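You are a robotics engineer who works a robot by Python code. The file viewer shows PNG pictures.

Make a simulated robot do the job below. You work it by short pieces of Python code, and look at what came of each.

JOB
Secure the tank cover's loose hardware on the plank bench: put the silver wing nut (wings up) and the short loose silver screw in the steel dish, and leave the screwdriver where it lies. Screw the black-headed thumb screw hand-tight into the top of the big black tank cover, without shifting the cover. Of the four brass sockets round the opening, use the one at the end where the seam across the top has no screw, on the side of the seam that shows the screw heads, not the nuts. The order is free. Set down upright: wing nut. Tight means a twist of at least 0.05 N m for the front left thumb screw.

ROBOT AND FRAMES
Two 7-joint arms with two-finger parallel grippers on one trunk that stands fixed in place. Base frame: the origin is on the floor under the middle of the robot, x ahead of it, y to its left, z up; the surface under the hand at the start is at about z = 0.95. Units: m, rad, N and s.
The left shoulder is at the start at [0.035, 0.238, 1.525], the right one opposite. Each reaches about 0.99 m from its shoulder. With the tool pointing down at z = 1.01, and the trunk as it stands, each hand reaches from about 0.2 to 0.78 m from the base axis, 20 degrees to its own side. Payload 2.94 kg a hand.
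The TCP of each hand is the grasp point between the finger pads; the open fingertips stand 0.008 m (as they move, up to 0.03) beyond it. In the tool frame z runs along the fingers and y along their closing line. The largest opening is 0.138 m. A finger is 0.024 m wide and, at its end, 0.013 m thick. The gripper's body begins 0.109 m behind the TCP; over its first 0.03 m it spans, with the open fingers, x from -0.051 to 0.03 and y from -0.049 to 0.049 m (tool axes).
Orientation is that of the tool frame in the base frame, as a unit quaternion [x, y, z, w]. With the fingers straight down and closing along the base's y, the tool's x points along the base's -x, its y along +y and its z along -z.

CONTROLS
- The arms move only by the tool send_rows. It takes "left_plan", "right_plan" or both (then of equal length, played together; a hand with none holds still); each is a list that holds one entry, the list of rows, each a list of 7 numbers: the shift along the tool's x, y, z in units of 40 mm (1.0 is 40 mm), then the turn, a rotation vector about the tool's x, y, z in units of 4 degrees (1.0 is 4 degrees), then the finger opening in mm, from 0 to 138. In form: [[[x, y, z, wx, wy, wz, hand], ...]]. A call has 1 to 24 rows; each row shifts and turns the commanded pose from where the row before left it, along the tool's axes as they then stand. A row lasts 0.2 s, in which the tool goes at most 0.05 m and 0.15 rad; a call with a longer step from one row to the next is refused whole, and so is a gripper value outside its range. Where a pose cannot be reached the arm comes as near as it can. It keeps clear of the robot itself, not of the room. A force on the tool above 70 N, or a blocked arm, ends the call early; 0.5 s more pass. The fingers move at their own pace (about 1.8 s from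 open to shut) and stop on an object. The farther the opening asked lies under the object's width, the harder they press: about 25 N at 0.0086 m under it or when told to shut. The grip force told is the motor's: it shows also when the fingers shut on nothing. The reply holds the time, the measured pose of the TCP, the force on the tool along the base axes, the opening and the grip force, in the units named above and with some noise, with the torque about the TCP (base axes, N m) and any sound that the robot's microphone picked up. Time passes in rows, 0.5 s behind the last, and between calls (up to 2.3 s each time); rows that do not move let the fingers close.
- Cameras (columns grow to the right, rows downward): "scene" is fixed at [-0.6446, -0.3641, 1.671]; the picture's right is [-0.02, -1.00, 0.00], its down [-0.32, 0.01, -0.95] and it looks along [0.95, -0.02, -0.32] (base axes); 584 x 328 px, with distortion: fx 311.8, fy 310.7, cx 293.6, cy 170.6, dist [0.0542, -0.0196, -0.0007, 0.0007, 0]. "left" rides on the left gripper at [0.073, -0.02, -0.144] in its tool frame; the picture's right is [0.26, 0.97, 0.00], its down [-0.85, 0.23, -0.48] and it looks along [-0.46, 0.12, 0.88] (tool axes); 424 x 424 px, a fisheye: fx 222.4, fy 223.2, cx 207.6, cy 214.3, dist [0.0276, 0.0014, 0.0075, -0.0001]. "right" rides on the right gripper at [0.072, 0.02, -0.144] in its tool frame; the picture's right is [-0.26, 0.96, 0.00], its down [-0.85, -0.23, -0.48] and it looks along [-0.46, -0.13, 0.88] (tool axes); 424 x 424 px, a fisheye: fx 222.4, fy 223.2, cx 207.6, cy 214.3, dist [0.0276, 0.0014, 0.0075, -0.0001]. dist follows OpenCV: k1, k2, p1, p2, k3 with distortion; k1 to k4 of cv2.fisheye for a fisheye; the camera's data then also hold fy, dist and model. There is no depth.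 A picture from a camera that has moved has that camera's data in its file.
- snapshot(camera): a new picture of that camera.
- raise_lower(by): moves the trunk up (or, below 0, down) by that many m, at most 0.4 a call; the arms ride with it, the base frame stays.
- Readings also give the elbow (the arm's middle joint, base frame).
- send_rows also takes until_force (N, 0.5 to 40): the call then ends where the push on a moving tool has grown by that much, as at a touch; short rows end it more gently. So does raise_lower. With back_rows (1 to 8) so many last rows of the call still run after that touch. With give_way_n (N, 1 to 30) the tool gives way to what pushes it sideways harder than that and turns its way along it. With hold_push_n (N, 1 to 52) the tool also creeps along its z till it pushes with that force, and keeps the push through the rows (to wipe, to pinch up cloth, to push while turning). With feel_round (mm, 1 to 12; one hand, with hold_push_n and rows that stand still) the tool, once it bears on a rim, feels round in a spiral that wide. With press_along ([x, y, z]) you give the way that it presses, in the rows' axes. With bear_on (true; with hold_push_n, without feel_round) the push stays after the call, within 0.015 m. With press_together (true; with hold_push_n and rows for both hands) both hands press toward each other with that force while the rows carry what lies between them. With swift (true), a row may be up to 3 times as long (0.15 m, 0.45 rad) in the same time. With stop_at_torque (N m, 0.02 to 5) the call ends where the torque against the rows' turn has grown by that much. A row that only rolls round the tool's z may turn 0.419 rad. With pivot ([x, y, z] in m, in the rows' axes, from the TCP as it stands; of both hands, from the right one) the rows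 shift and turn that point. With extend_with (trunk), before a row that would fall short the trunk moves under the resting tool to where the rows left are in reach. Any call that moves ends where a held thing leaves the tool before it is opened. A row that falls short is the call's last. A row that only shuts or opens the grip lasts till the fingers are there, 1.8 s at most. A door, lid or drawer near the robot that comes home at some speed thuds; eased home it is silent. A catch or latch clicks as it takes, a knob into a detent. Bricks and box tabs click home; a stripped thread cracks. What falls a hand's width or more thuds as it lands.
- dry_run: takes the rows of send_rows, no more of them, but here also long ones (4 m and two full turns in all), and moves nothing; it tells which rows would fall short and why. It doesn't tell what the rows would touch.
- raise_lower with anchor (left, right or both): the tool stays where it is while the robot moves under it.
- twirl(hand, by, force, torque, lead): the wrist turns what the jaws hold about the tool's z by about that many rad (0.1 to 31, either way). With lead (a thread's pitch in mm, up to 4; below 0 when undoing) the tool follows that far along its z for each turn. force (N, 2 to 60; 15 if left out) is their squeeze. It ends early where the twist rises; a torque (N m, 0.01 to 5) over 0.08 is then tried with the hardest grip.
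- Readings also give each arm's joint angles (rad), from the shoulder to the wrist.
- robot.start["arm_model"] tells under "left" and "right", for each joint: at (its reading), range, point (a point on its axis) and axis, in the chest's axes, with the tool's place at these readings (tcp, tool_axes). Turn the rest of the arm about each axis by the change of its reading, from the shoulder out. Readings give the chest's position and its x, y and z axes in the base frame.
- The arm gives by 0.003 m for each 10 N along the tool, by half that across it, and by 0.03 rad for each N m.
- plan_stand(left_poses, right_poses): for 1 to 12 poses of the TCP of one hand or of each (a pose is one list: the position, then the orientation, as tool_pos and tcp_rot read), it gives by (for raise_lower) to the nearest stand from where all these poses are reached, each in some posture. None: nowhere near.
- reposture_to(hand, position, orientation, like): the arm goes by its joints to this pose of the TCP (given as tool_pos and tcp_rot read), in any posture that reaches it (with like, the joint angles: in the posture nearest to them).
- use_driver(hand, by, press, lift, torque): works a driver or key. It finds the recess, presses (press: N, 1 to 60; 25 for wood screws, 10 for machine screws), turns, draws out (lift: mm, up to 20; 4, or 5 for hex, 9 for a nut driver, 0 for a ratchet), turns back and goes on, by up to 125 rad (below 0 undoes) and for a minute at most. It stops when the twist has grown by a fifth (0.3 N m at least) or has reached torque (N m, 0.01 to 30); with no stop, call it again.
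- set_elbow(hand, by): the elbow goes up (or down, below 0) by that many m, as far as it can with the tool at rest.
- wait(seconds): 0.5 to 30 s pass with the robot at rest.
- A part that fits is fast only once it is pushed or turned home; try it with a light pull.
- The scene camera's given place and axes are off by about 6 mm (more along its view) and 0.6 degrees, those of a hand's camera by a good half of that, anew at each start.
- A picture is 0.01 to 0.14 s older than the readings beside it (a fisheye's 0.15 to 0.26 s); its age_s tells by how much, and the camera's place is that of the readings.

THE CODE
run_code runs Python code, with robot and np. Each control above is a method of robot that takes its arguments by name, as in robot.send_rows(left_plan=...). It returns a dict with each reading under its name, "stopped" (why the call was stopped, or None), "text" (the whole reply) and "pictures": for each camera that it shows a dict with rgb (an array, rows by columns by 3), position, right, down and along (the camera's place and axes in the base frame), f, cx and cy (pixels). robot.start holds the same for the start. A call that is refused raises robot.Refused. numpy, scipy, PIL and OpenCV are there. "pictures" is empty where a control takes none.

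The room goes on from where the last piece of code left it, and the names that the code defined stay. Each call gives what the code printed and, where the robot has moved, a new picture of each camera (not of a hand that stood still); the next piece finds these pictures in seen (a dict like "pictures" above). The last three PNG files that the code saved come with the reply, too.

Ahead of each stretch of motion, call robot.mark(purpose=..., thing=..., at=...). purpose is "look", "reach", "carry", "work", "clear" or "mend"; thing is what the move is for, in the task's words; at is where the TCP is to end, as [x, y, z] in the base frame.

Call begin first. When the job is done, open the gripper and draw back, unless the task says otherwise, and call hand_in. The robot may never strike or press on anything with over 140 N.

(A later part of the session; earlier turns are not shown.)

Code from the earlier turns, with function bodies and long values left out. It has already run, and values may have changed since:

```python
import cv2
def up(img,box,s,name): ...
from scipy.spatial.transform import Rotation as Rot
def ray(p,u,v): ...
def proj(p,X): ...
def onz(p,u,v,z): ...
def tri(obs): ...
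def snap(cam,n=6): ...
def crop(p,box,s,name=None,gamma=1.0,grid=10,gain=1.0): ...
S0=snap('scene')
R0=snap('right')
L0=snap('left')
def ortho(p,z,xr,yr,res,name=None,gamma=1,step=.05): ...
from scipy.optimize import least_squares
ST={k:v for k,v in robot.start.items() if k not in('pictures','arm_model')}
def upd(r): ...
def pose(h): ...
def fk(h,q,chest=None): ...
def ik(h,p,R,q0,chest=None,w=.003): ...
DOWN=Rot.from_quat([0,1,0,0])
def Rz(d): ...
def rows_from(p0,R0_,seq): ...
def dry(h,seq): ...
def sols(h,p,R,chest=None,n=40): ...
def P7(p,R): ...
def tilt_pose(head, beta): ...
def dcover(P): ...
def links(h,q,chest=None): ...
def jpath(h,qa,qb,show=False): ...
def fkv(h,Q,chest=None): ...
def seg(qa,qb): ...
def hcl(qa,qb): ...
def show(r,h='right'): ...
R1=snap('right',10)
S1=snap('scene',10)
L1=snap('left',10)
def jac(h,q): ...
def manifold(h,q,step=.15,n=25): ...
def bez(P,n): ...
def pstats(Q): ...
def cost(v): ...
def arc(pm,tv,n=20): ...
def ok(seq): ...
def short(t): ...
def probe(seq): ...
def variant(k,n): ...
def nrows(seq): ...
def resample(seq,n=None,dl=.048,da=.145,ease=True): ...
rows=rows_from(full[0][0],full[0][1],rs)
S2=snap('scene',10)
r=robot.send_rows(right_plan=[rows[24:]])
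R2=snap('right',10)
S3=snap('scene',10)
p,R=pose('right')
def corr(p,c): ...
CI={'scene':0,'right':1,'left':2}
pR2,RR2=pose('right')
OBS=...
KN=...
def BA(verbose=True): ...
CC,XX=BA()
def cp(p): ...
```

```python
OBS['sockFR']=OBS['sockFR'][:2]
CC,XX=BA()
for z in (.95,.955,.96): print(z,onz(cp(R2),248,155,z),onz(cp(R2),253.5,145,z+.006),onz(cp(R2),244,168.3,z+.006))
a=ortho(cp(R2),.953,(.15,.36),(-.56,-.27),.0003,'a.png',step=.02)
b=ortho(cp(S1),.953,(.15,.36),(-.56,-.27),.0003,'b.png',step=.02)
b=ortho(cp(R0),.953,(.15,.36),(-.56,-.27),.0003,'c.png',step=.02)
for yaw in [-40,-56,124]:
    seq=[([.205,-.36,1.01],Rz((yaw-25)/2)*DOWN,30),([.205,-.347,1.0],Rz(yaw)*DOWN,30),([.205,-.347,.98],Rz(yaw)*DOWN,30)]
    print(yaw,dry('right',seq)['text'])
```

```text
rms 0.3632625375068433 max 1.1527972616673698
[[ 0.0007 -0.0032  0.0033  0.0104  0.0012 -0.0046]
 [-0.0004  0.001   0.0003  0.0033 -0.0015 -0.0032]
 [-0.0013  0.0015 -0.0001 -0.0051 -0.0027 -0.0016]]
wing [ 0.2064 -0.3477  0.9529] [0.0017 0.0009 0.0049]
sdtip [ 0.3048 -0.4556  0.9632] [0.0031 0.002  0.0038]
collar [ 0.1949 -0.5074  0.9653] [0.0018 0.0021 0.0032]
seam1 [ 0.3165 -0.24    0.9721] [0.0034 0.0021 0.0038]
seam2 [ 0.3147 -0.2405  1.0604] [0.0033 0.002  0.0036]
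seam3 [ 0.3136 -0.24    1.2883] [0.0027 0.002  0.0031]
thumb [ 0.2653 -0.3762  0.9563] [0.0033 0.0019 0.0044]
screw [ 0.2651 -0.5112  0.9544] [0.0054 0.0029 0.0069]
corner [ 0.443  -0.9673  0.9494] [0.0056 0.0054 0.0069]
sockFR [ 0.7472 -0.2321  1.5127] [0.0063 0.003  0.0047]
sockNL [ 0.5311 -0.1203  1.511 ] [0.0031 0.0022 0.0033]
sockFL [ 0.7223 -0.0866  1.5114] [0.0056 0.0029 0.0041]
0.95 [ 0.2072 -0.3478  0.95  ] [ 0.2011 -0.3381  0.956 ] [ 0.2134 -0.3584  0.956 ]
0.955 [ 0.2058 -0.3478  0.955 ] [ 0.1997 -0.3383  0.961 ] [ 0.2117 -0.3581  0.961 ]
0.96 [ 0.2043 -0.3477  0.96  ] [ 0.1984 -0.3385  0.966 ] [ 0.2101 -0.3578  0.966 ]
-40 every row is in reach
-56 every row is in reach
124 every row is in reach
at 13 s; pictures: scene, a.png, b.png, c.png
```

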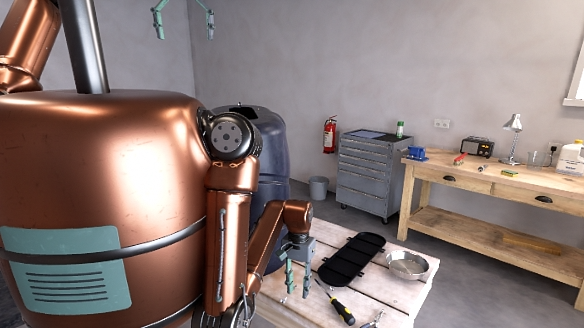

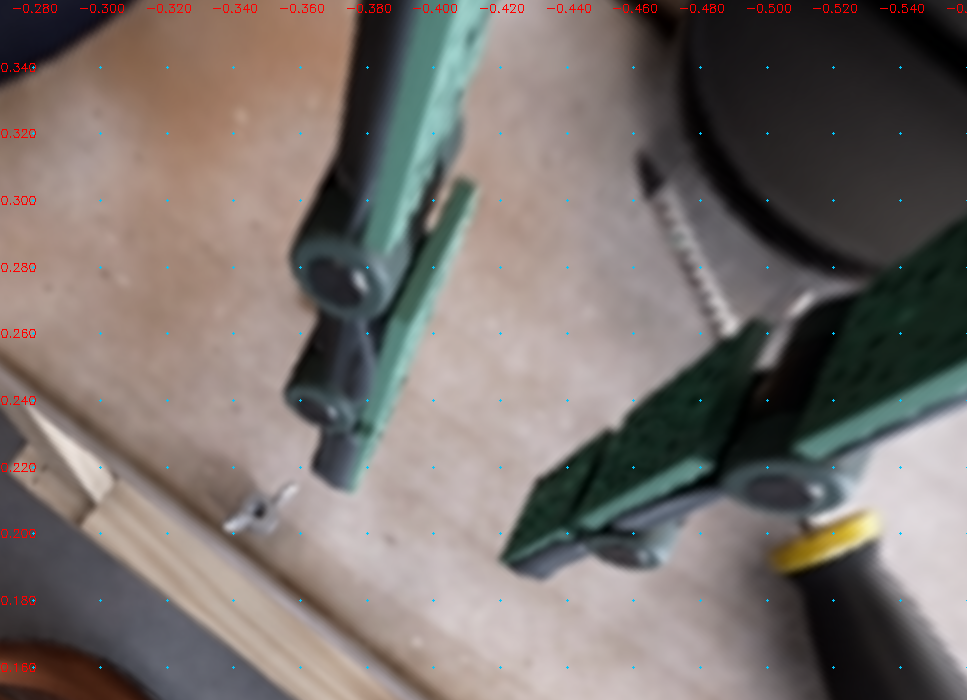

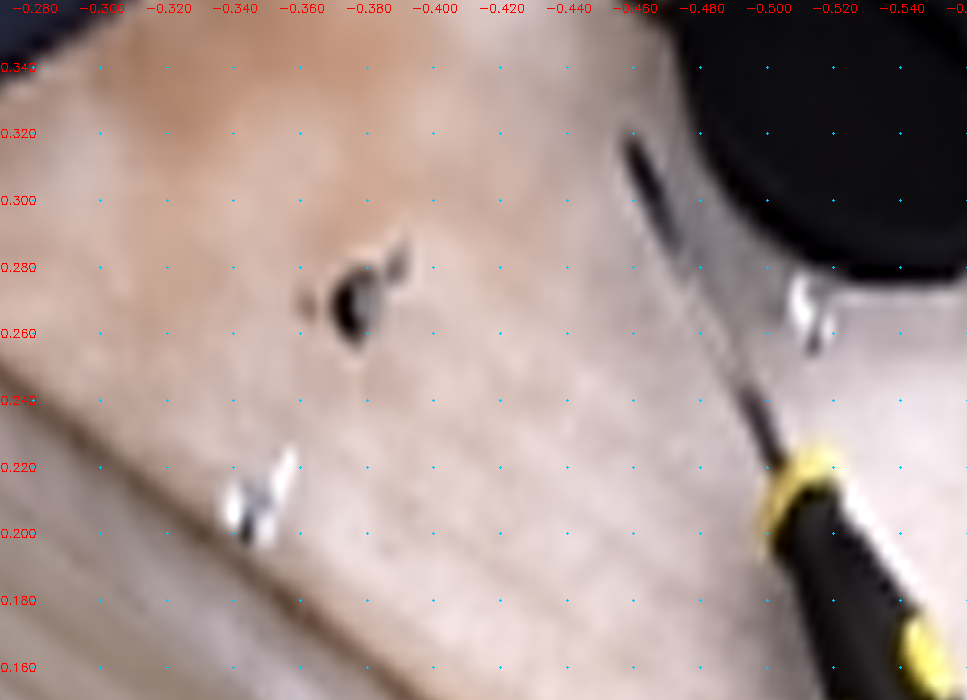

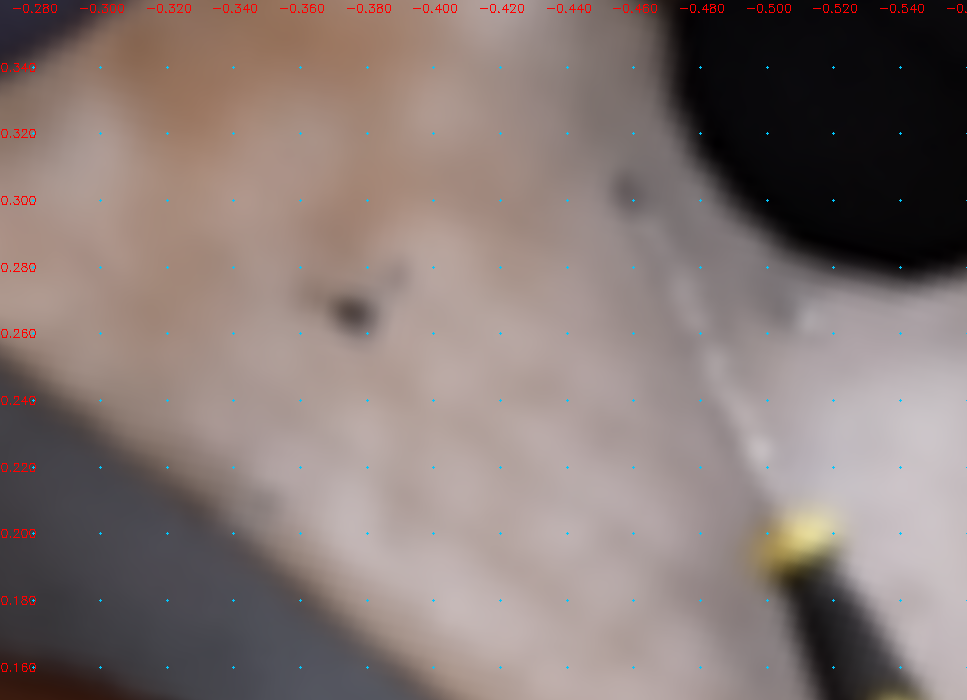

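```python
def gap(h='right'): return ST[h+'_finger_gap']*1000
GC={'right':40.}
def smooth(wps,it=3):
    # corner cutting through pose waypoints
    for k in range(it):
        if len(wps)<3: break
        o=[wps[0]]
        for i,(a,b) in enumerate(zip(wps[:-1],wps[1:])):
            for s in ([.75] if i==0 else [.25] if i==len(wps)-2 else [.25,.75]):
                o.append((np.array(a[0])*(1-s)+np.array(b[0])*s,Rot.from_rotvec(s*(b[1]*a[1].inv()).as_rotvec())*a[1],a[2]*(1-s)+b[2]*s))
        wps=o+[wps[-1]]
    return wps
def plan(wps,dl=.04,da=.13,n=None,sm=3,h='right',ease=True):
    p,R=pose(h);seq=smooth([(p,R,GC[h])]+[(np.array(a,float),b,c) for a,b,c in wps],sm)
    return resample(seq,n,dl,da,ease)
def run(rs,h='right',quiet=False,**kw):
    p,R=pose(h);rows=rows_from(p,R,rs);k=int(np.ceil(len(rows)/24));m=int(np.ceil(len(rows)/k))
    for i in range(0,len(rows),m):
        r=robot.send_rows(**{h+'_plan':[rows[i:i+m]]},**kw);upd(r)
        if r['stopped']: break
    GC[h]=rs[-1][2]
    if not quiet: show(r,h)
    p,R=pose(h);print('  err mm',(p-rs[-1][0])*1000,'deg',np.degrees((R*rs[-1][1].inv()).as_rotvec()))
    return r
def hs(n=8):
    a=snap('right',n);a['cam']='right';a['pose']=pose('right');a['gap']=gap();return a
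def ss(n=8):
    a=snap('scene',n);a['cam']='scene';return a
RW=Rz(-58)*DOWN
rs=plan([([.206,-.348,1.003],RW,26)],dl=.02,da=.11);print(len(rs),dry('right',rs)['text'])
robot.mark(purpose='reach',thing='silver wing nut',at=[.206,-.348,.981])
r=run(rs)
R3=hs();S4=ss()
crop(R3,(160,130,280,270),8,'a.png',grid=10)
u=proj(cp(R3),XX['seam1']);print(u);crop(R3,(u[0]-25,u[1]-25,u[0]+25,u[1]+25),18,'b.png',grid=5,gamma=.8)
ortho(cp(R3),.954,(.15,.36),(-.56,-.27),.0003,'c.png',step=.02);
```

```text
7 every row is in reach
stopped: None | t 14.7
  tool_pos [0.2042, -0.3492, 1.0032]
  tcp_rot [0.484, 0.875, -0.002, -0.001]
  force [-0.7, 0.1, 0.1]
  moment [-0.01, 0.0, -0.03]
  finger_gap 0.0274
  gripper_force 0.0
  joint angles [-0.442, -0.089, 0.051, 2.33, -0.038, -1.909, 0.787]
  elbow [-0.1086, -0.2116, 1.1755]
  chest [-0.001, -0.0001, 1.5284]
  right joints allow a turn about the tool's z of : [0.0, -5.411]
  err mm [-1.8 -1.2  0.2] deg [-0.1449  0.2113  0.1023]
[364.965  124.1394]
at 15 s; pictures: scene, right, a.png, b.png, c.png
```

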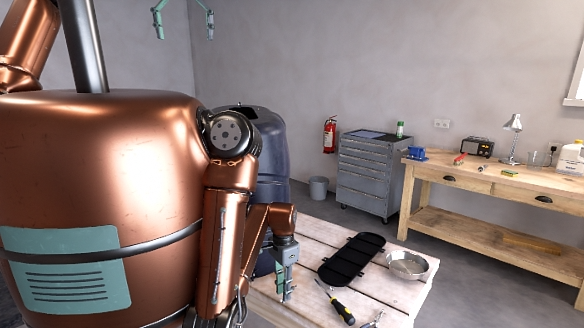

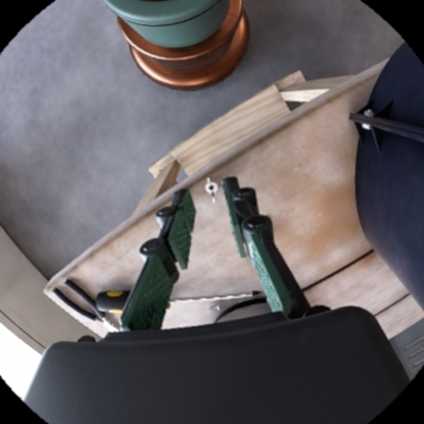

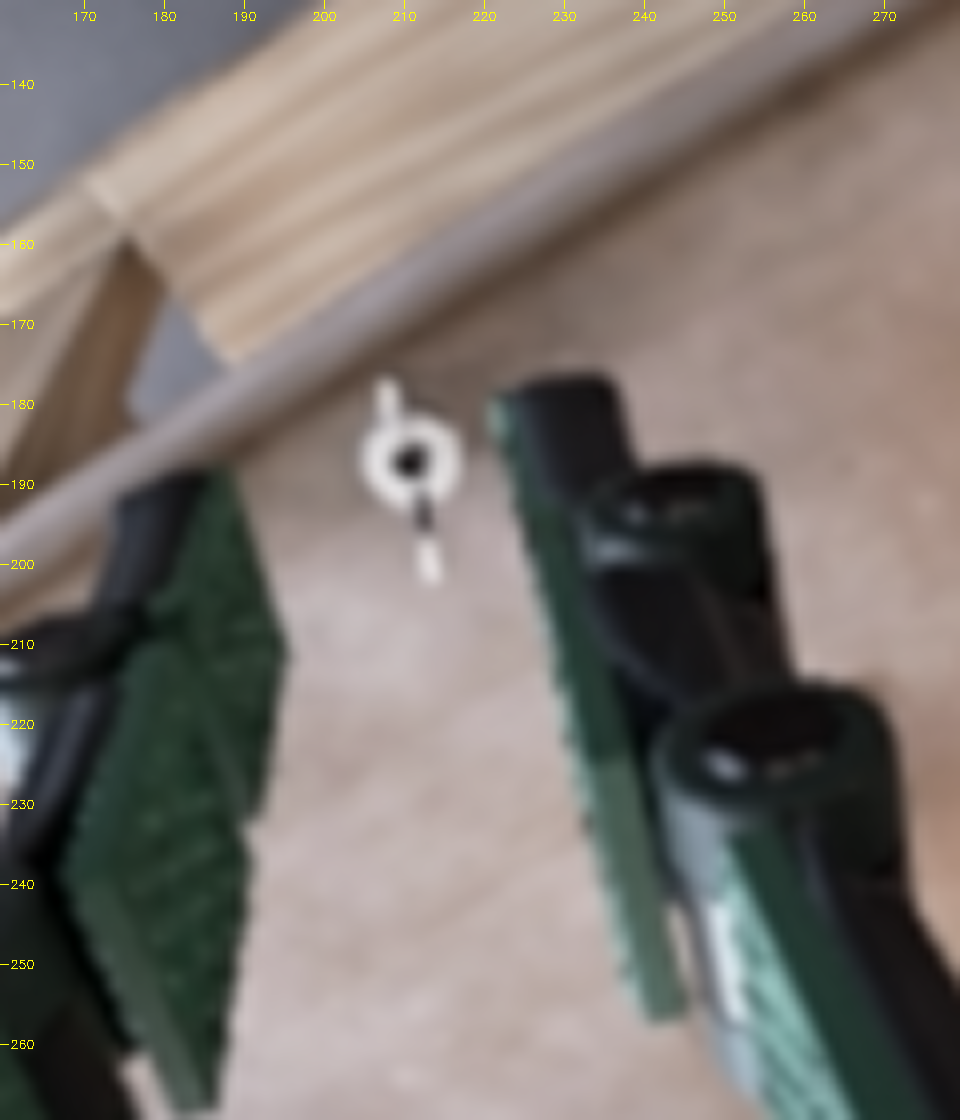

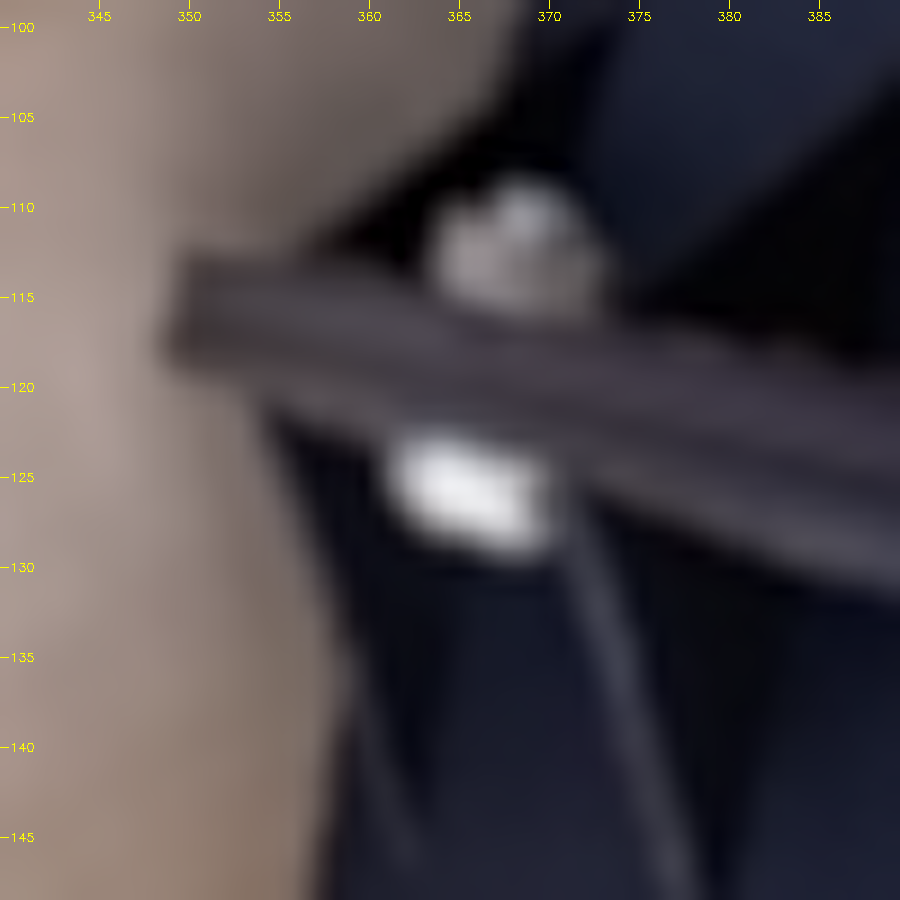

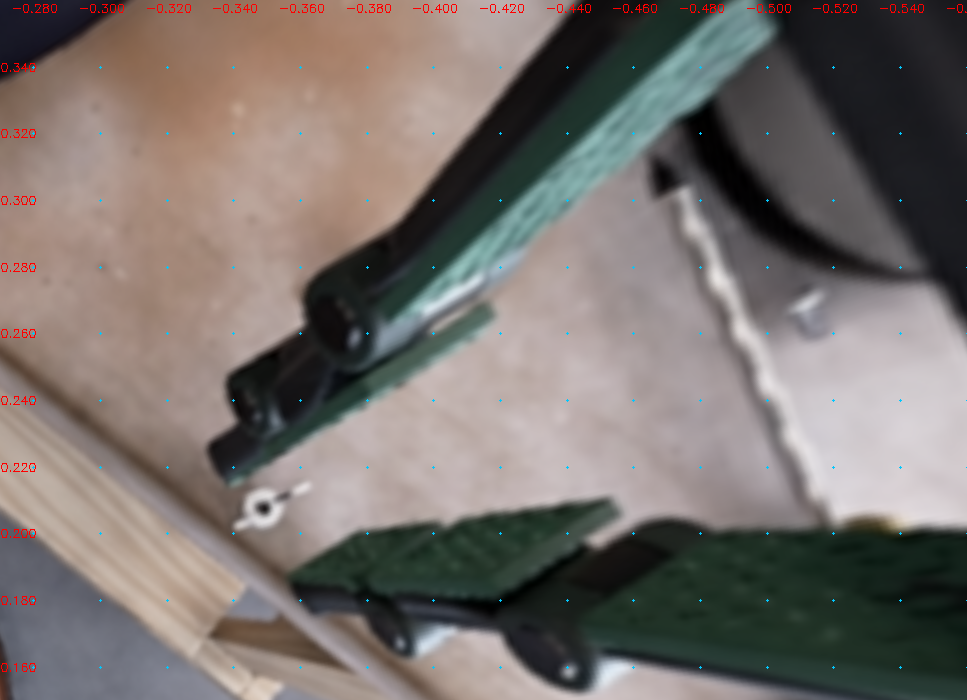

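```python
OBS['wing'].append((R3,210.7,187.1,.7));OBS['seam1'].append((R3,365.5,126,1))
p,R=R3['pose']
KN+= [(R3,p+R.apply([.012,.0137,.029]),220.6,178.8,.8),(R3,p+R.apply([.012,-.0137,.029]),188.5,187.5,.8)]
CC,XX=BA()
def orthof(p,z,xr,yr,res):
    xs=np.arange(xr[1],xr[0],-res);ys=np.arange(yr[1],yr[0],-res)
    Y,X=np.meshgrid(ys,xs);uv=proj(p,np.stack([X,Y,np.full_like(X,z)],-1)).astype(np.float32)
    c=cv2.remap(p['avg'],uv[...,0],uv[...,1],cv2.INTER_CUBIC);g=np.log(c.mean(2)+5)
    return cv2.GaussianBlur(g,(0,0),1.5)-cv2.GaussianBlur(g,(0,0),10)
def shift(a,b,m=12):
    r=cv2.matchTemplate(a,b[m:-m,m:-m],cv2.TM_CCOEFF_NORMED);r=cv2.resize(r,None,fx=9,fy=9,interpolation=cv2.INTER_CUBIC);j,i=np.unravel_index(r.argmax(),r.shape)
    return np.array([(j-4)/9-m,(i-4)/9-m]),r.max()
for z in (.94,.945,.95,.955,.96):
    s,c=shift(orthof(cp(R2),z,(.262,.335),(-.35,-.29),.0005),orthof(cp(R3),z,(.262,.335),(-.35,-.29),.0005));print(z,s*.5,c)
def tool(a,X): return a['pose'][1].inv().apply(np.array(X)-a['pose'][0])
for z in (.95,.955): print(tool(R3,onz(cp(R3),210.7,187.1,z)))
print(tool(R3,R3['position']),tool(R3,onz(cp(R3),195.7,211.5,p[2]-.029)),tool(R3,onz(cp(R3),188.5,187.5,p[2]-.029)),tool(R3,onz(cp(R3),220.6,178.8,p[2]-.029)))
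crop(S4,(265,270,310,315),20,'a.png',grid=5)
crop(R3,(195,285,245,325),20,'b.png',grid=5);
```

```text
rms 0.44500482057086227 max 1.1750385428013388
[[ 0.0003 -0.0031  0.0048  0.0099  0.0023 -0.004 ]
 [-0.001   0.0007  0.001   0.0037 -0.002  -0.0018]
 [-0.0016  0.0016 -0.0002 -0.0049 -0.0031 -0.001 ]]
wing [ 0.2062 -0.3485  0.9536] [0.0007 0.0007 0.0023]
sdtip [ 0.3043 -0.4561  0.9627] [0.0031 0.002  0.0037]
collar [ 0.1945 -0.5078  0.9648] [0.0017 0.0021 0.0032]
seam1 [ 0.3159 -0.2414  0.9725] [0.0023 0.0014 0.0029]
seam2 [ 0.3146 -0.2414  1.0602] [0.0031 0.0019 0.0035]
seam3 [ 0.3136 -0.2409  1.2879] [0.0026 0.0019 0.003 ]
thumb [ 0.265  -0.3769  0.9563] [0.0032 0.0018 0.0042]
screw [ 0.2647 -0.5117  0.9543] [0.0054 0.0029 0.0068]
corner [ 0.4421 -0.9677  0.949 ] [0.0055 0.0053 0.0068]
sockFR [ 0.7487 -0.2334  1.5115] [0.0062 0.003  0.0046]
sockNL [ 0.5318 -0.121   1.5098] [0.003  0.0022 0.0032]
sockFL [ 0.7239 -0.0873  1.5101] [0.0055 0.0029 0.004 ]
0.94 [ 0.4444 -3.2778] 0.9377889
0.945 [ 1.2222 -1.5556] 0.93880457
0.95 [1.8889 0.2222] 0.94370806
0.955 [2.7222 1.8333] 0.9492477
0.96 [3.3889 3.6667] 0.946771
[-0.0024  0.0023  0.0532]
[-0.0005  0.0027  0.0482]
[ 0.0733  0.021  -0.1447] [-0.012  -0.0141  0.0291] [ 0.0112 -0.0136  0.0291] [0.0118 0.0141 0.0289]
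at 15 s; pictures: a.png, b.png
```

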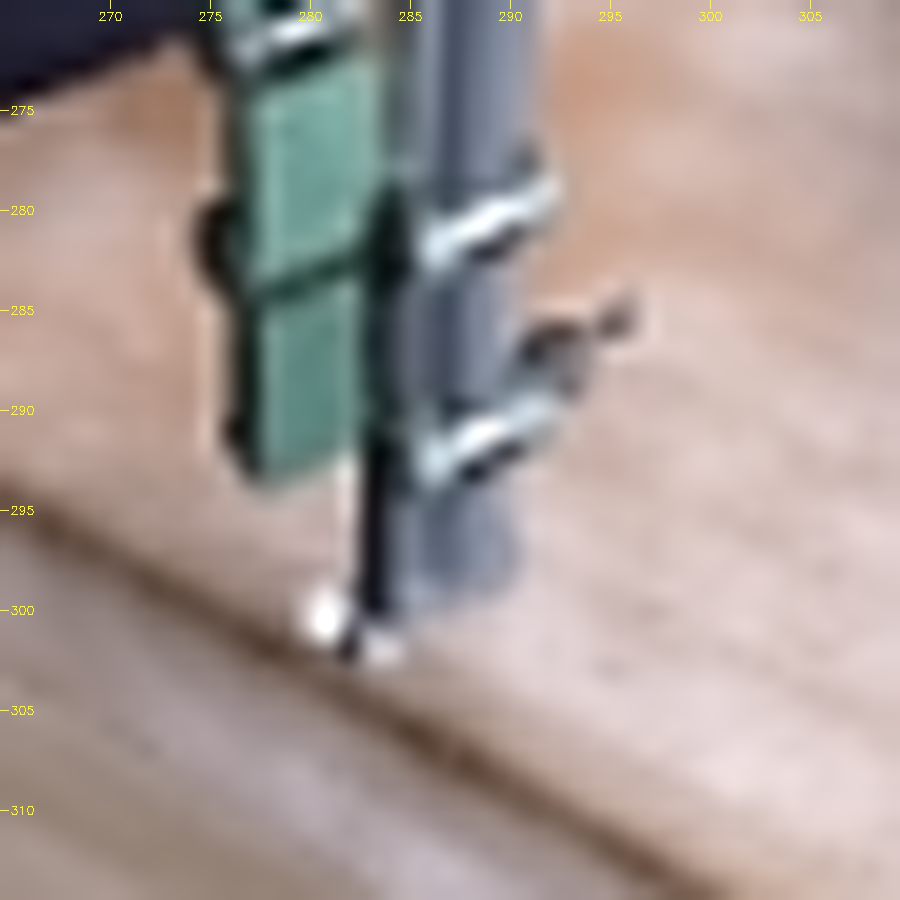

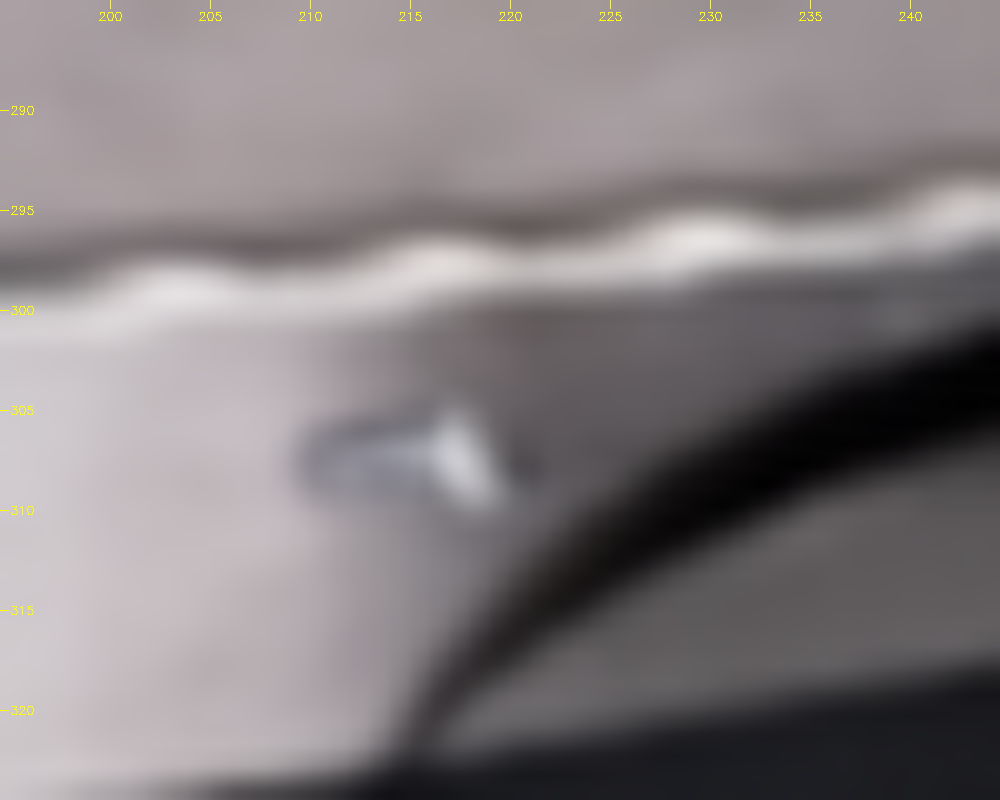

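```python
p,R=pose('right');tgt=np.array([.2066,-.3487])
zs=[.998,.993,.989,.985,.982,.9805,.9795,.9785,.9775,.9765,.9755,.9745,.9735]
rs=[(np.r_[p[:2]+(tgt-p[:2])*min(1,(i+1)/3),z],RW,26) for i,z in enumerate(zs)]
robot.mark(purpose='reach',thing='silver wing nut',at=[.2066,-.3487,.979])
r=run(rs,until_force=2.5);print(r['text'][:600])
R4=hs();crop(R4,(170,155,250,235),12,'a.png',grid=5);
```

```text
stopped: stopped in row 9 (right hand): the force on the tool changed by as much as was asked; the commanded pose now lies on the row's line, as far along as the tool got | t 17.1
  tool_pos [0.2066, -0.3468, 0.9798]
  tcp_rot [0.486, 0.874, 0.002, 0.001]
  force [-1.3, 1.0, 1.2]
  moment [0.01, 0.02, 0.01]
  finger_gap 0.0274
  gripper_force 0.1
  joint angles [-0.454, -0.096, 0.054, 2.267, -0.033, -1.829, 0.785]
  elbow [-0.1133, -0.2087, 1.1813]
  chest [-0.0011, -0.0003, 1.5284]
  right joints allow a turn about the tool's z of : [0.0, -5.934]
  stopped in row 9 (right hand) : the force on the tool changed by as much as was asked; the commanded pose now lies on the row's line, as far along as the tool got
  err mm [0.  1.9 6.3] deg [ 0.1449 -0.2113 -0.1537]
time_s: 17.1
left_tool_pos: [0.4292, -0.0442, 1.7628]
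left_tcp_rot: [0.0, 1.0, 0.0, 0.0]
left_force: [0.9, -0.5, 0.8]
left_moment: [-0.01, 0.0, 0.01]
left_finger_gap: 0.1383
left_gripper_force: 0.0
left_joint angles: [2.402, 0.593, -1.241, 1.162, 2.363, -2.009, 1.342]
left_elbow: [0.2749, 0.2323, 1.8538]
right_tool_pos: [0.2066, -0.3468, 0.9798]
right_tcp_rot: [0.486, 0.874, 0.002, 0.001]
right_force: [-1.3, 1.0, 1.2]
right_moment: [0.01, 0.02, 0.01]
right_finger_gap: 0.0274
right_gripper_force: 0.1
right_joint angles: [-0.454, -0.096, 0.054, 2.267, -0.033, -1.829, 0.785]
right_elbow: [-0.1133
at 17 s; pictures: scene, right, a.png
```

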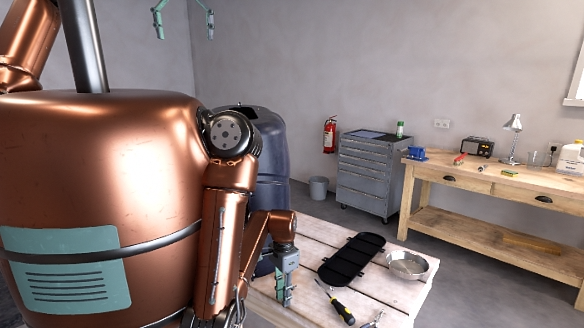

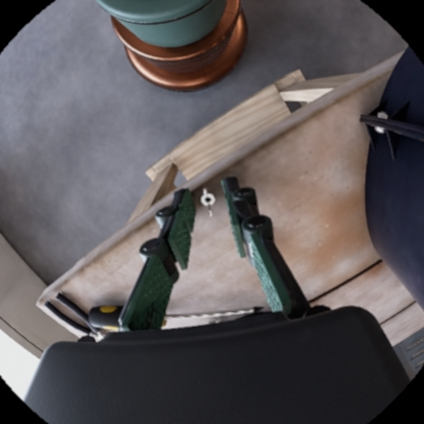

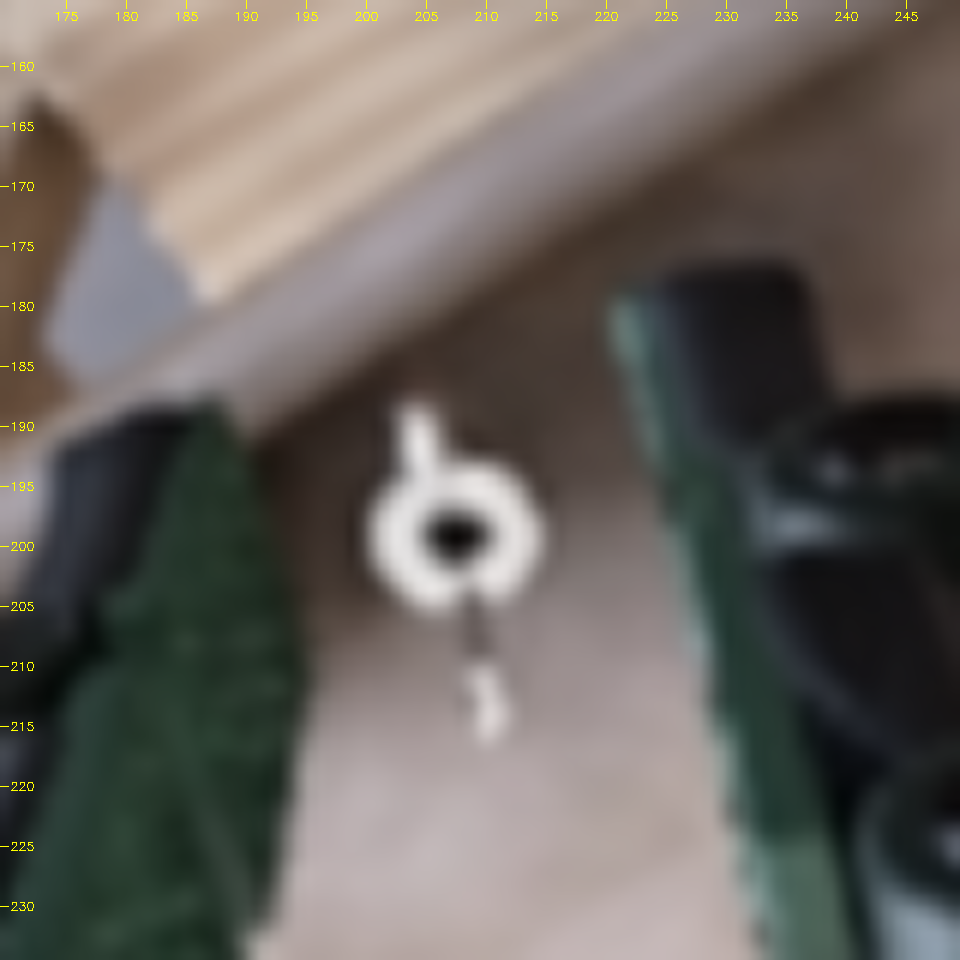

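```python
p,R=pose('right')
robot.mark(purpose='reach',thing='silver wing nut',at=[float(p[0]),float(p[1]),.981])
rs=[(p+[0,0,.0012],R,26),(p+[0,0,.0012],R,4),(p+[0,0,.0012],R,4)]
r=run(rs)
R5=hs();crop(R5,(170,155,250,235),12,'a.png',grid=5)
ortho(cp(R1),.955,(.25,.5),(-.95,-.68),.0004,'b.png',step=.02)
crop(S1,(375,240,445,290),14,'c.png',grid=5);
```

```text
stopped: None | t 18.3
  tool_pos [0.2065, -0.3466, 0.9801]
  tcp_rot [0.486, 0.874, 0.003, 0.001]
  force [0.0, -0.9, -0.2]
  moment [-0.02, 0.02, 0.02]
  finger_gap 0.0111
  gripper_force 14.7
  joint angles [-0.454, -0.096, 0.056, 2.269, -0.033, -1.831, 0.785]
  elbow [-0.1133, -0.2087, 1.1813]
  chest [-0.0011, -0.0003, 1.5284]
  right joints allow a turn about the tool's z of : [0.0, -5.934]
  err mm [-0.1  0.2 -0.9] deg [ 0.1001 -0.0557  0.0001]
at 18 s; pictures: scene, right, a.png, b.png, c.png
```

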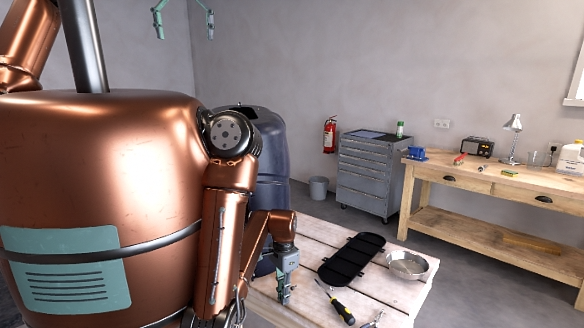

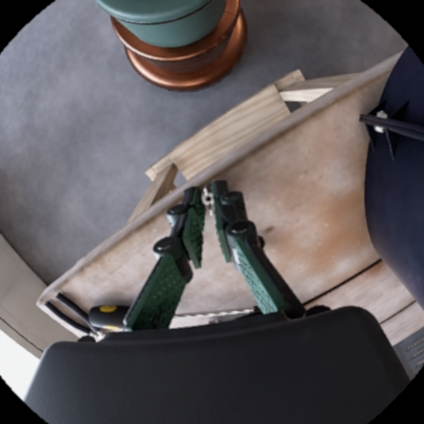

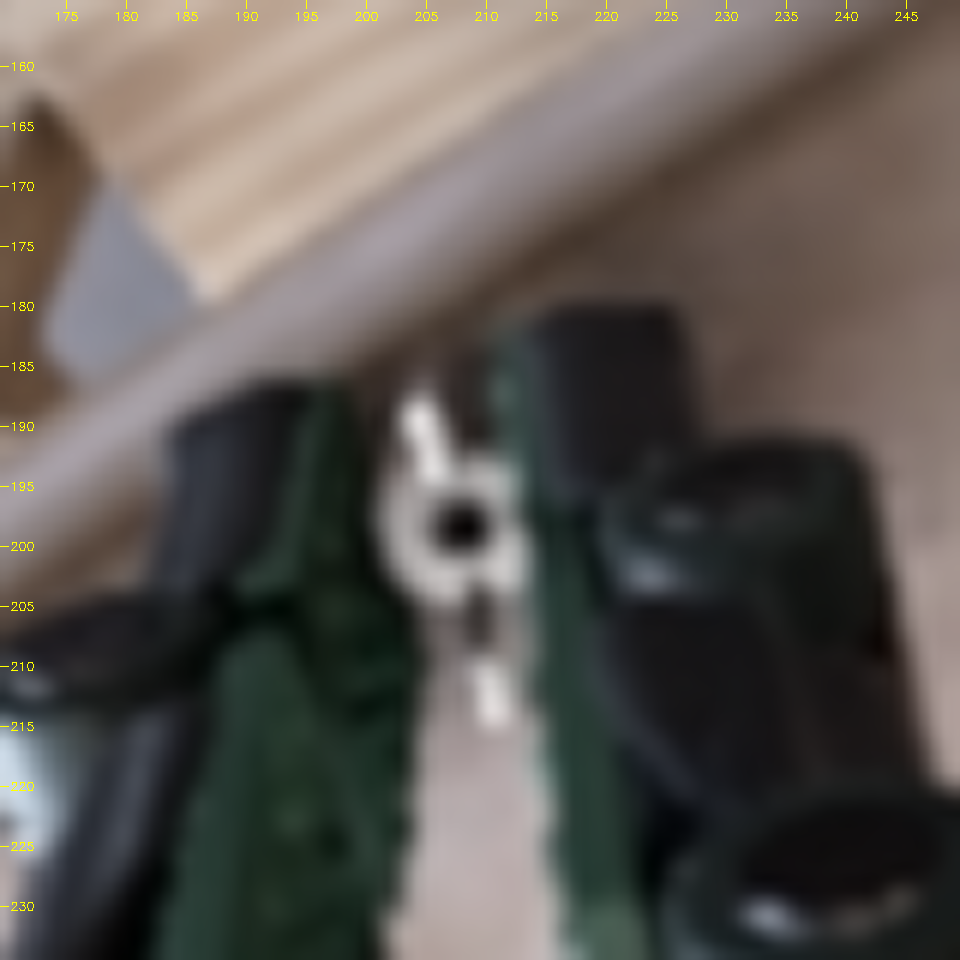

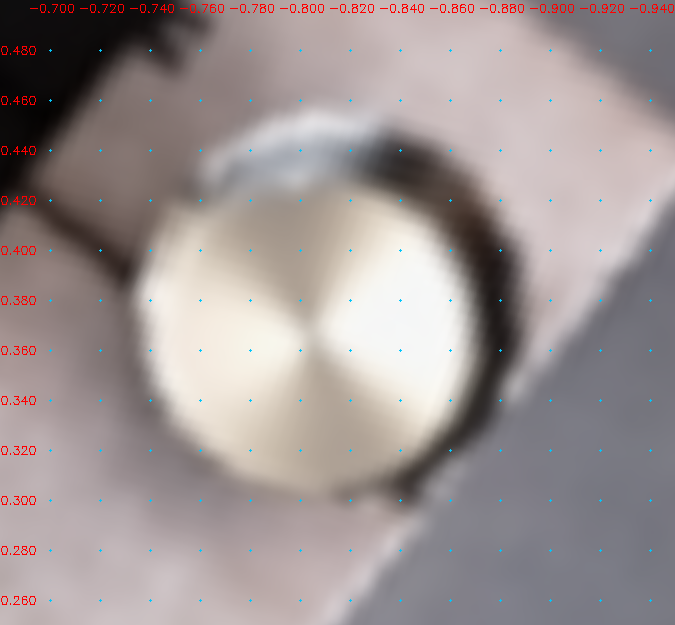

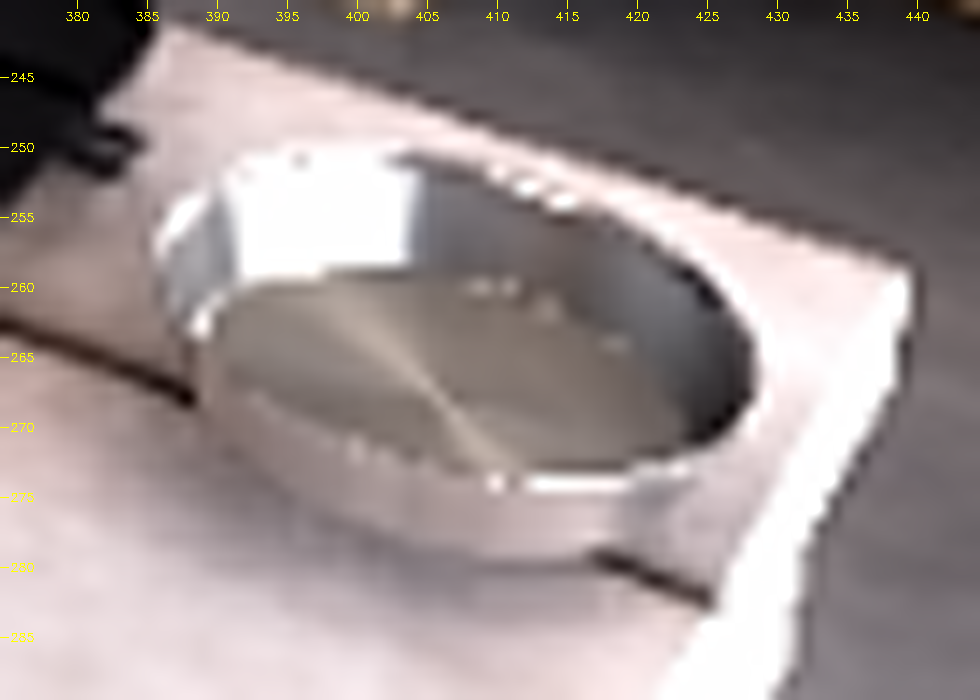

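```python
p,R=pose('right');RW=Rz(-58)*DOWN
rs=plan([([.2075,-.35,1.02],RW,4),([.24,-.44,1.045],RW,4),([.36,-.725,1.05],RW,4),([.385,-.79,1.045],RW,4),([.385,-.79,.995],RW,4)],dl=.036)
print(len(rs));print(np.array([a[0] for a in rs]))
t=dry('right',rs+[(np.array([.385,-.79,.975]),RW,4)])['text'];print(t)
if t.startswith('every'):
    robot.mark(purpose='carry',thing='silver wing nut',at=[.385,-.79,.983])
    r=run(rs)
    R6=hs();crop(R6,(110,110,310,310),5,'a.png',grid=10)
```

```text
17
[[ 0.2069 -0.3481  0.9972]
 [ 0.214  -0.3678  1.0223]
 [ 0.225  -0.3983  1.0334]
 [ 0.2371 -0.4299  1.039 ]
 [ 0.2498 -0.4617  1.0423]
 [ 0.2628 -0.4934  1.0445]
 [ 0.276  -0.5251  1.046 ]
 [ 0.2892 -0.5568  1.047 ]
 [ 0.3025 -0.5884  1.0476]
 [ 0.3158 -0.6201  1.0481]
 [ 0.3291 -0.6518  1.0485]
 [ 0.3423 -0.6835  1.0487]
 [ 0.3554 -0.7152  1.0487]
 [ 0.3684 -0.747   1.0481]
 [ 0.3805 -0.7782  1.042 ]
 [ 0.385  -0.79    1.0122]
 [ 0.385  -0.79    0.995 ]]
every row is in reach
stopped: None | t 22.5
  tool_pos [0.3846, -0.7925, 0.9937]
  tcp_rot [0.486, 0.874, 0.0, -0.003]
  force [-0.8, 0.0, -0.2]
  moment [0.0, 0.03, -0.01]
  finger_gap 0.0111
  gripper_force 14.9
  joint angles [0.279, 0.93, 0.051, 0.831, 0.888, -1.414, 0.487]
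  elbow [0.1399, -0.5449, 1.3244]
  chest [-0.0002, -0.0005, 1.5295]
  right joints allow a turn about the tool's z of : [2.793, -3.491]
  err mm [-0.4 -2.5 -1.3] deg [ 0.1667  0.3007 -0.1537]
at 22 s; pictures: scene, right, a.png
```

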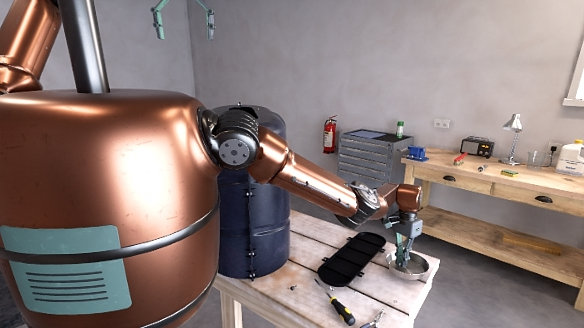

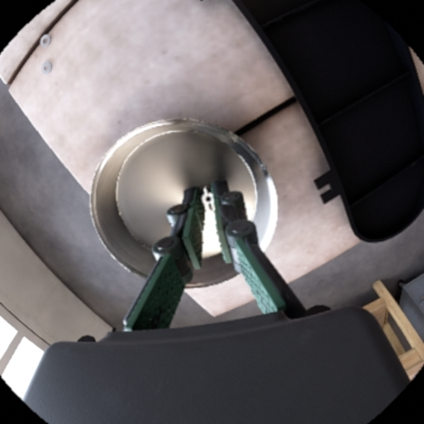

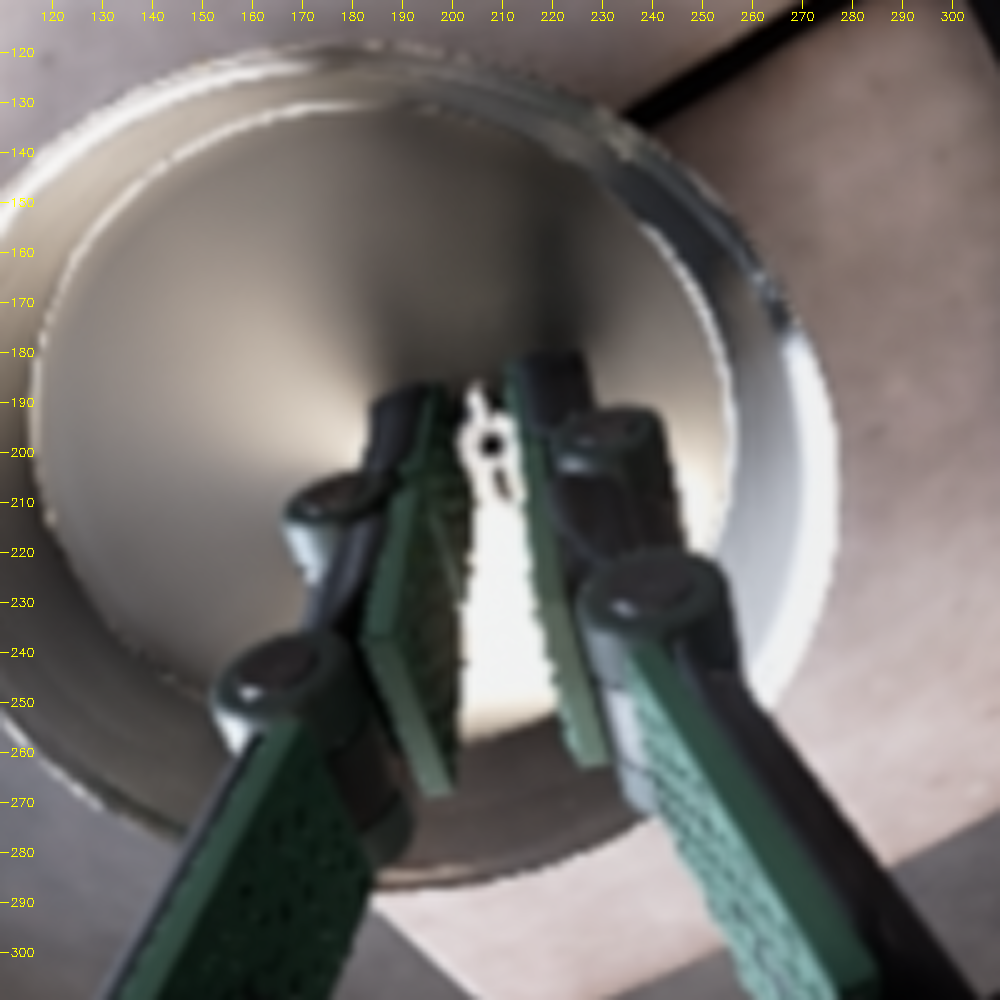

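```python
p,R=pose('right')
rs=[(np.r_[p[:2],z],R,4) for z in [.990,.987,.985,.984,.983,.982,.981,.980,.979,.978]]
robot.mark(purpose='carry',thing='silver wing nut',at=[float(p[0]),float(p[1]),.982])
r=run(rs,until_force=2.0)
p,R=pose('right')
if r['stopped'] or p[2]<.983:
    robot.mark(purpose='clear',thing='silver wing nut',at=[float(p[0]),float(p[1]),1.03])
    r=run([(p,R,21)])
R7=hs();crop(R7,(170,155,250,235),12,'a.png',grid=5);crop(R6,(20,20,80,90),12,'b.png',grid=5)
RS=Rz(0)*DOWN
rs=plan([([p[0],p[1],1.04],R,21),([.36,-.73,1.045],Rz(-48)*DOWN,21),([.265,-.525,1.04],Rz(-3)*DOWN,21),([.258,-.512,1.008],RS,21)],dl=.036)
print(np.array([a[0] for a in rs]));print(dry('right',rs+[(np.array([.258,-.512,.98]),RS,21)])['text'])
```

```text
stopped: stopped in row 2 (right hand): the force on the tool changed by as much as was asked; the commanded pose now lies on the row's line, as far along as the tool got | t 23.4
  tool_pos [0.3848, -0.792, 0.9938]
  tcp_rot [0.486, 0.874, 0.0, -0.004]
  force [0.2, -0.2, 0.5]
  moment [0.01, -0.03, 0.0]
  finger_gap 0.0111
  gripper_force 14.9
  joint angles [0.278, 0.93, 0.052, 0.836, 0.888, -1.417, 0.489]
  elbow [0.1401, -0.5434, 1.328]
  chest [-0.0002, -0.0008, 1.5294]
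  right joints allow a turn about the tool's z of : [2.793, -3.491]
  stopped in row 2 (right hand) : the force on the tool changed by as much as was asked; the commanded pose now lies on the row's line, as far along as the tool got
  err mm [ 0.2  0.5 15.8] deg [ 0.0557  0.1001 -0.    ]
stopped: None | t 24.1
  tool_pos [0.3858, -0.7909, 0.9943]
  tcp_rot [0.486, 0.874, 0.002, -0.003]
  force [-0.3, 0.5, 0.8]
  moment [-0.02, 0.02, 0.01]
  finger_gap 0.0212
  gripper_force 0.1
  joint angles [0.279, 0.93, 0.052, 0.834, 0.888, -1.417, 0.489]
  elbow [0.1393, -0.5449, 1.3287]
  chest [-0.0002, -0.0005, 1.5295]
  right joints allow a turn about the tool's z of : [2.793, -3.491]
  err mm [1.  1.1 0.5] deg [ 0.1446 -0.2115 -0.0009]
[[ 0.3854 -0.7913  1.0121]
 [ 0.3783 -0.7755  1.0397]
 [ 0.3648 -0.7429  1.0434]
 [ 0.3504 -0.7102  1.0437]
 [ 0.3356 -0.6778  1.0435]
 [ 0.3208 -0.6454  1.0429]
 [ 0.3058 -0.613   1.0421]
 [ 0.2908 -0.5807  1.0403]
 [ 0.2758 -0.5486  1.0366]
 [ 0.2619 -0.5194  1.0236]
 [ 0.258  -0.512   1.008 ]]
every row is in reach
at 24 s; pictures: scene, right, a.png, b.png
```

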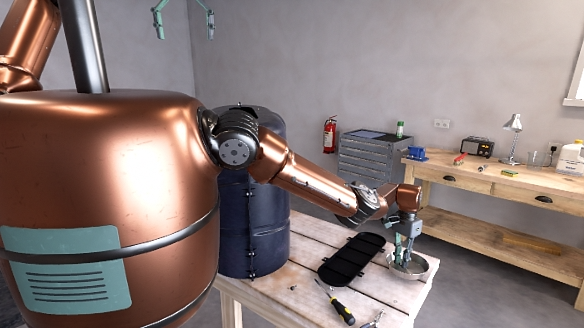

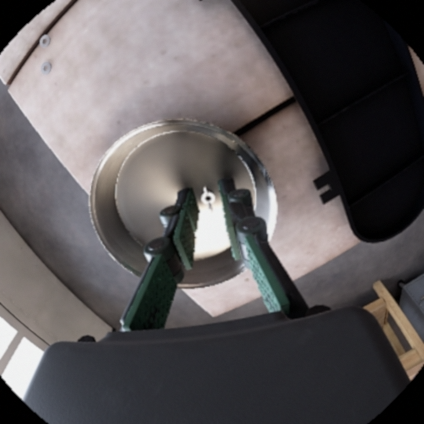

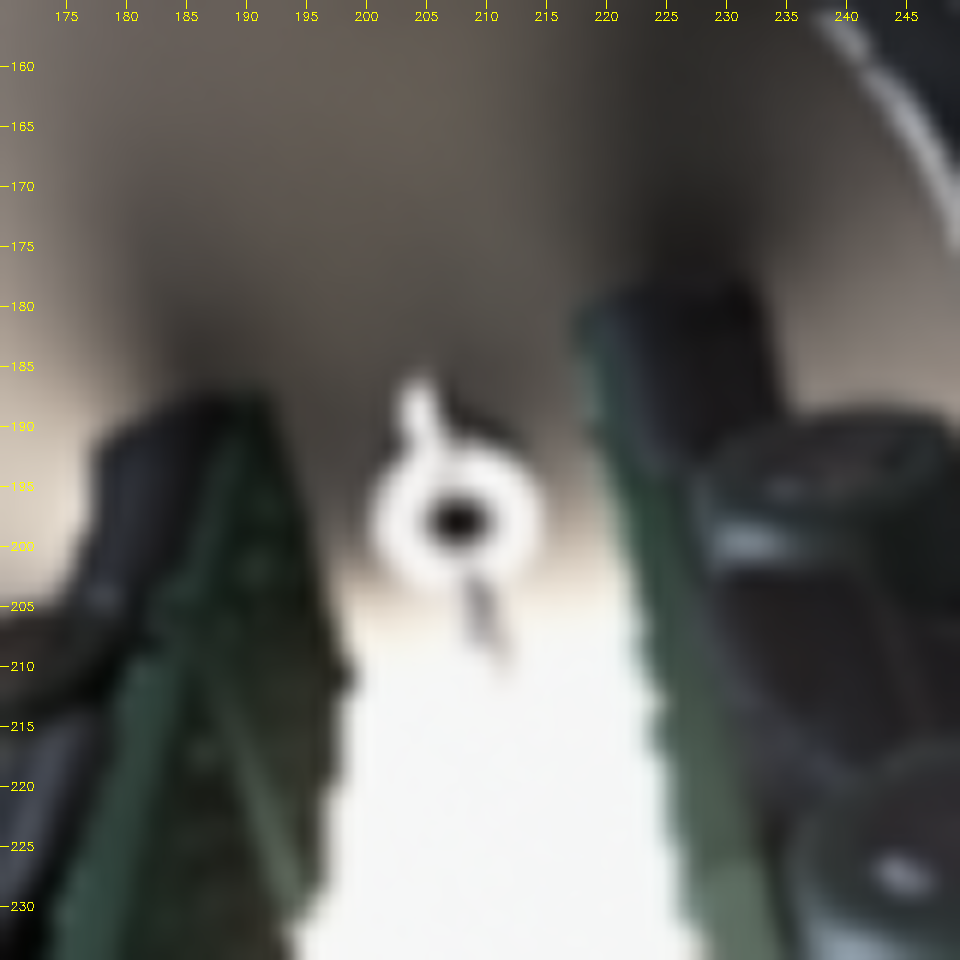

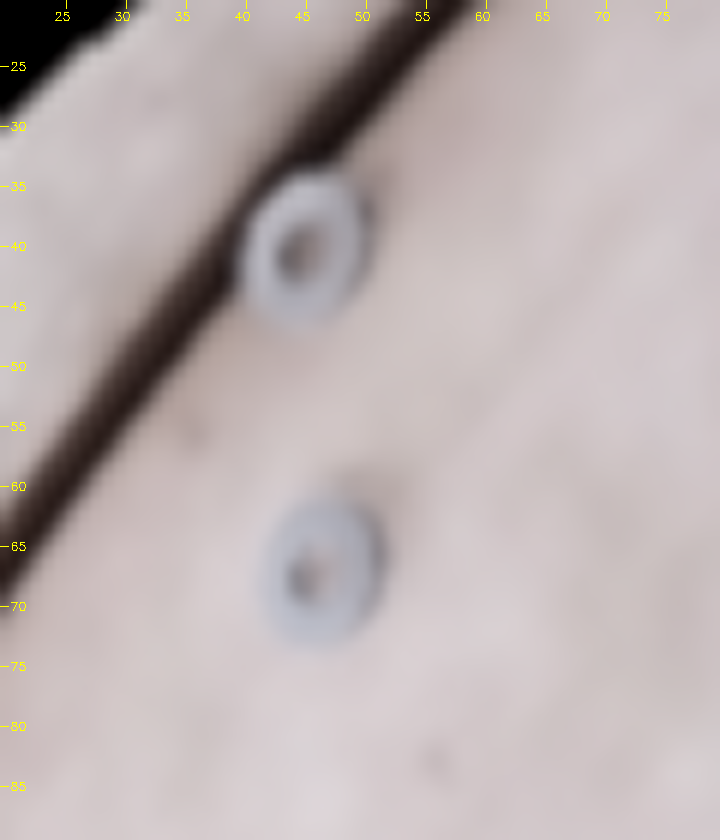

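```python
robot.mark(purpose='reach',thing='short loose silver screw',at=[.26,-.512,.981])
r=run(rs)
R8=hs(10);S5=ss()
u=proj(cp(R8),[.265,-.512,.954]);print(u)
crop(R8,(u[0]-30,u[1]-30,u[0]+30,u[1]+30),16,'a.png',grid=5)
ortho(cp(R8),.954,(.22,.32),(-.57,-.45),.00012,'b.png',step=.01)
ortho(cp(R8),.956,(.235,.305),(-.42,-.34),.0001,'c.png',step=.01);
```

```text
stopped: None | t 27.0
  tool_pos [0.2566, -0.5134, 1.0069]
  tcp_rot [0.0, 1.0, -0.002, 0.0]
  force [0.3, 0.3, -0.2]
  moment [-0.01, 0.02, -0.01]
  finger_gap 0.0212
  gripper_force 0.0
  joint angles [-0.445, 0.848, 0.0, 2.135, 0.773, -1.534, 0.283]
  elbow [-0.1006, -0.5237, 1.2991]
  chest [-0.0002, -0.0006, 1.5295]
  right joints allow a turn about the tool's z of : [3.84, -3.84]
  err mm [-1.4 -1.4 -1.1] deg [-0.2292  0.      0.    ]
[212.5365 193.0584]
at 27 s; pictures: scene, right, a.png, b.png, c.png
```

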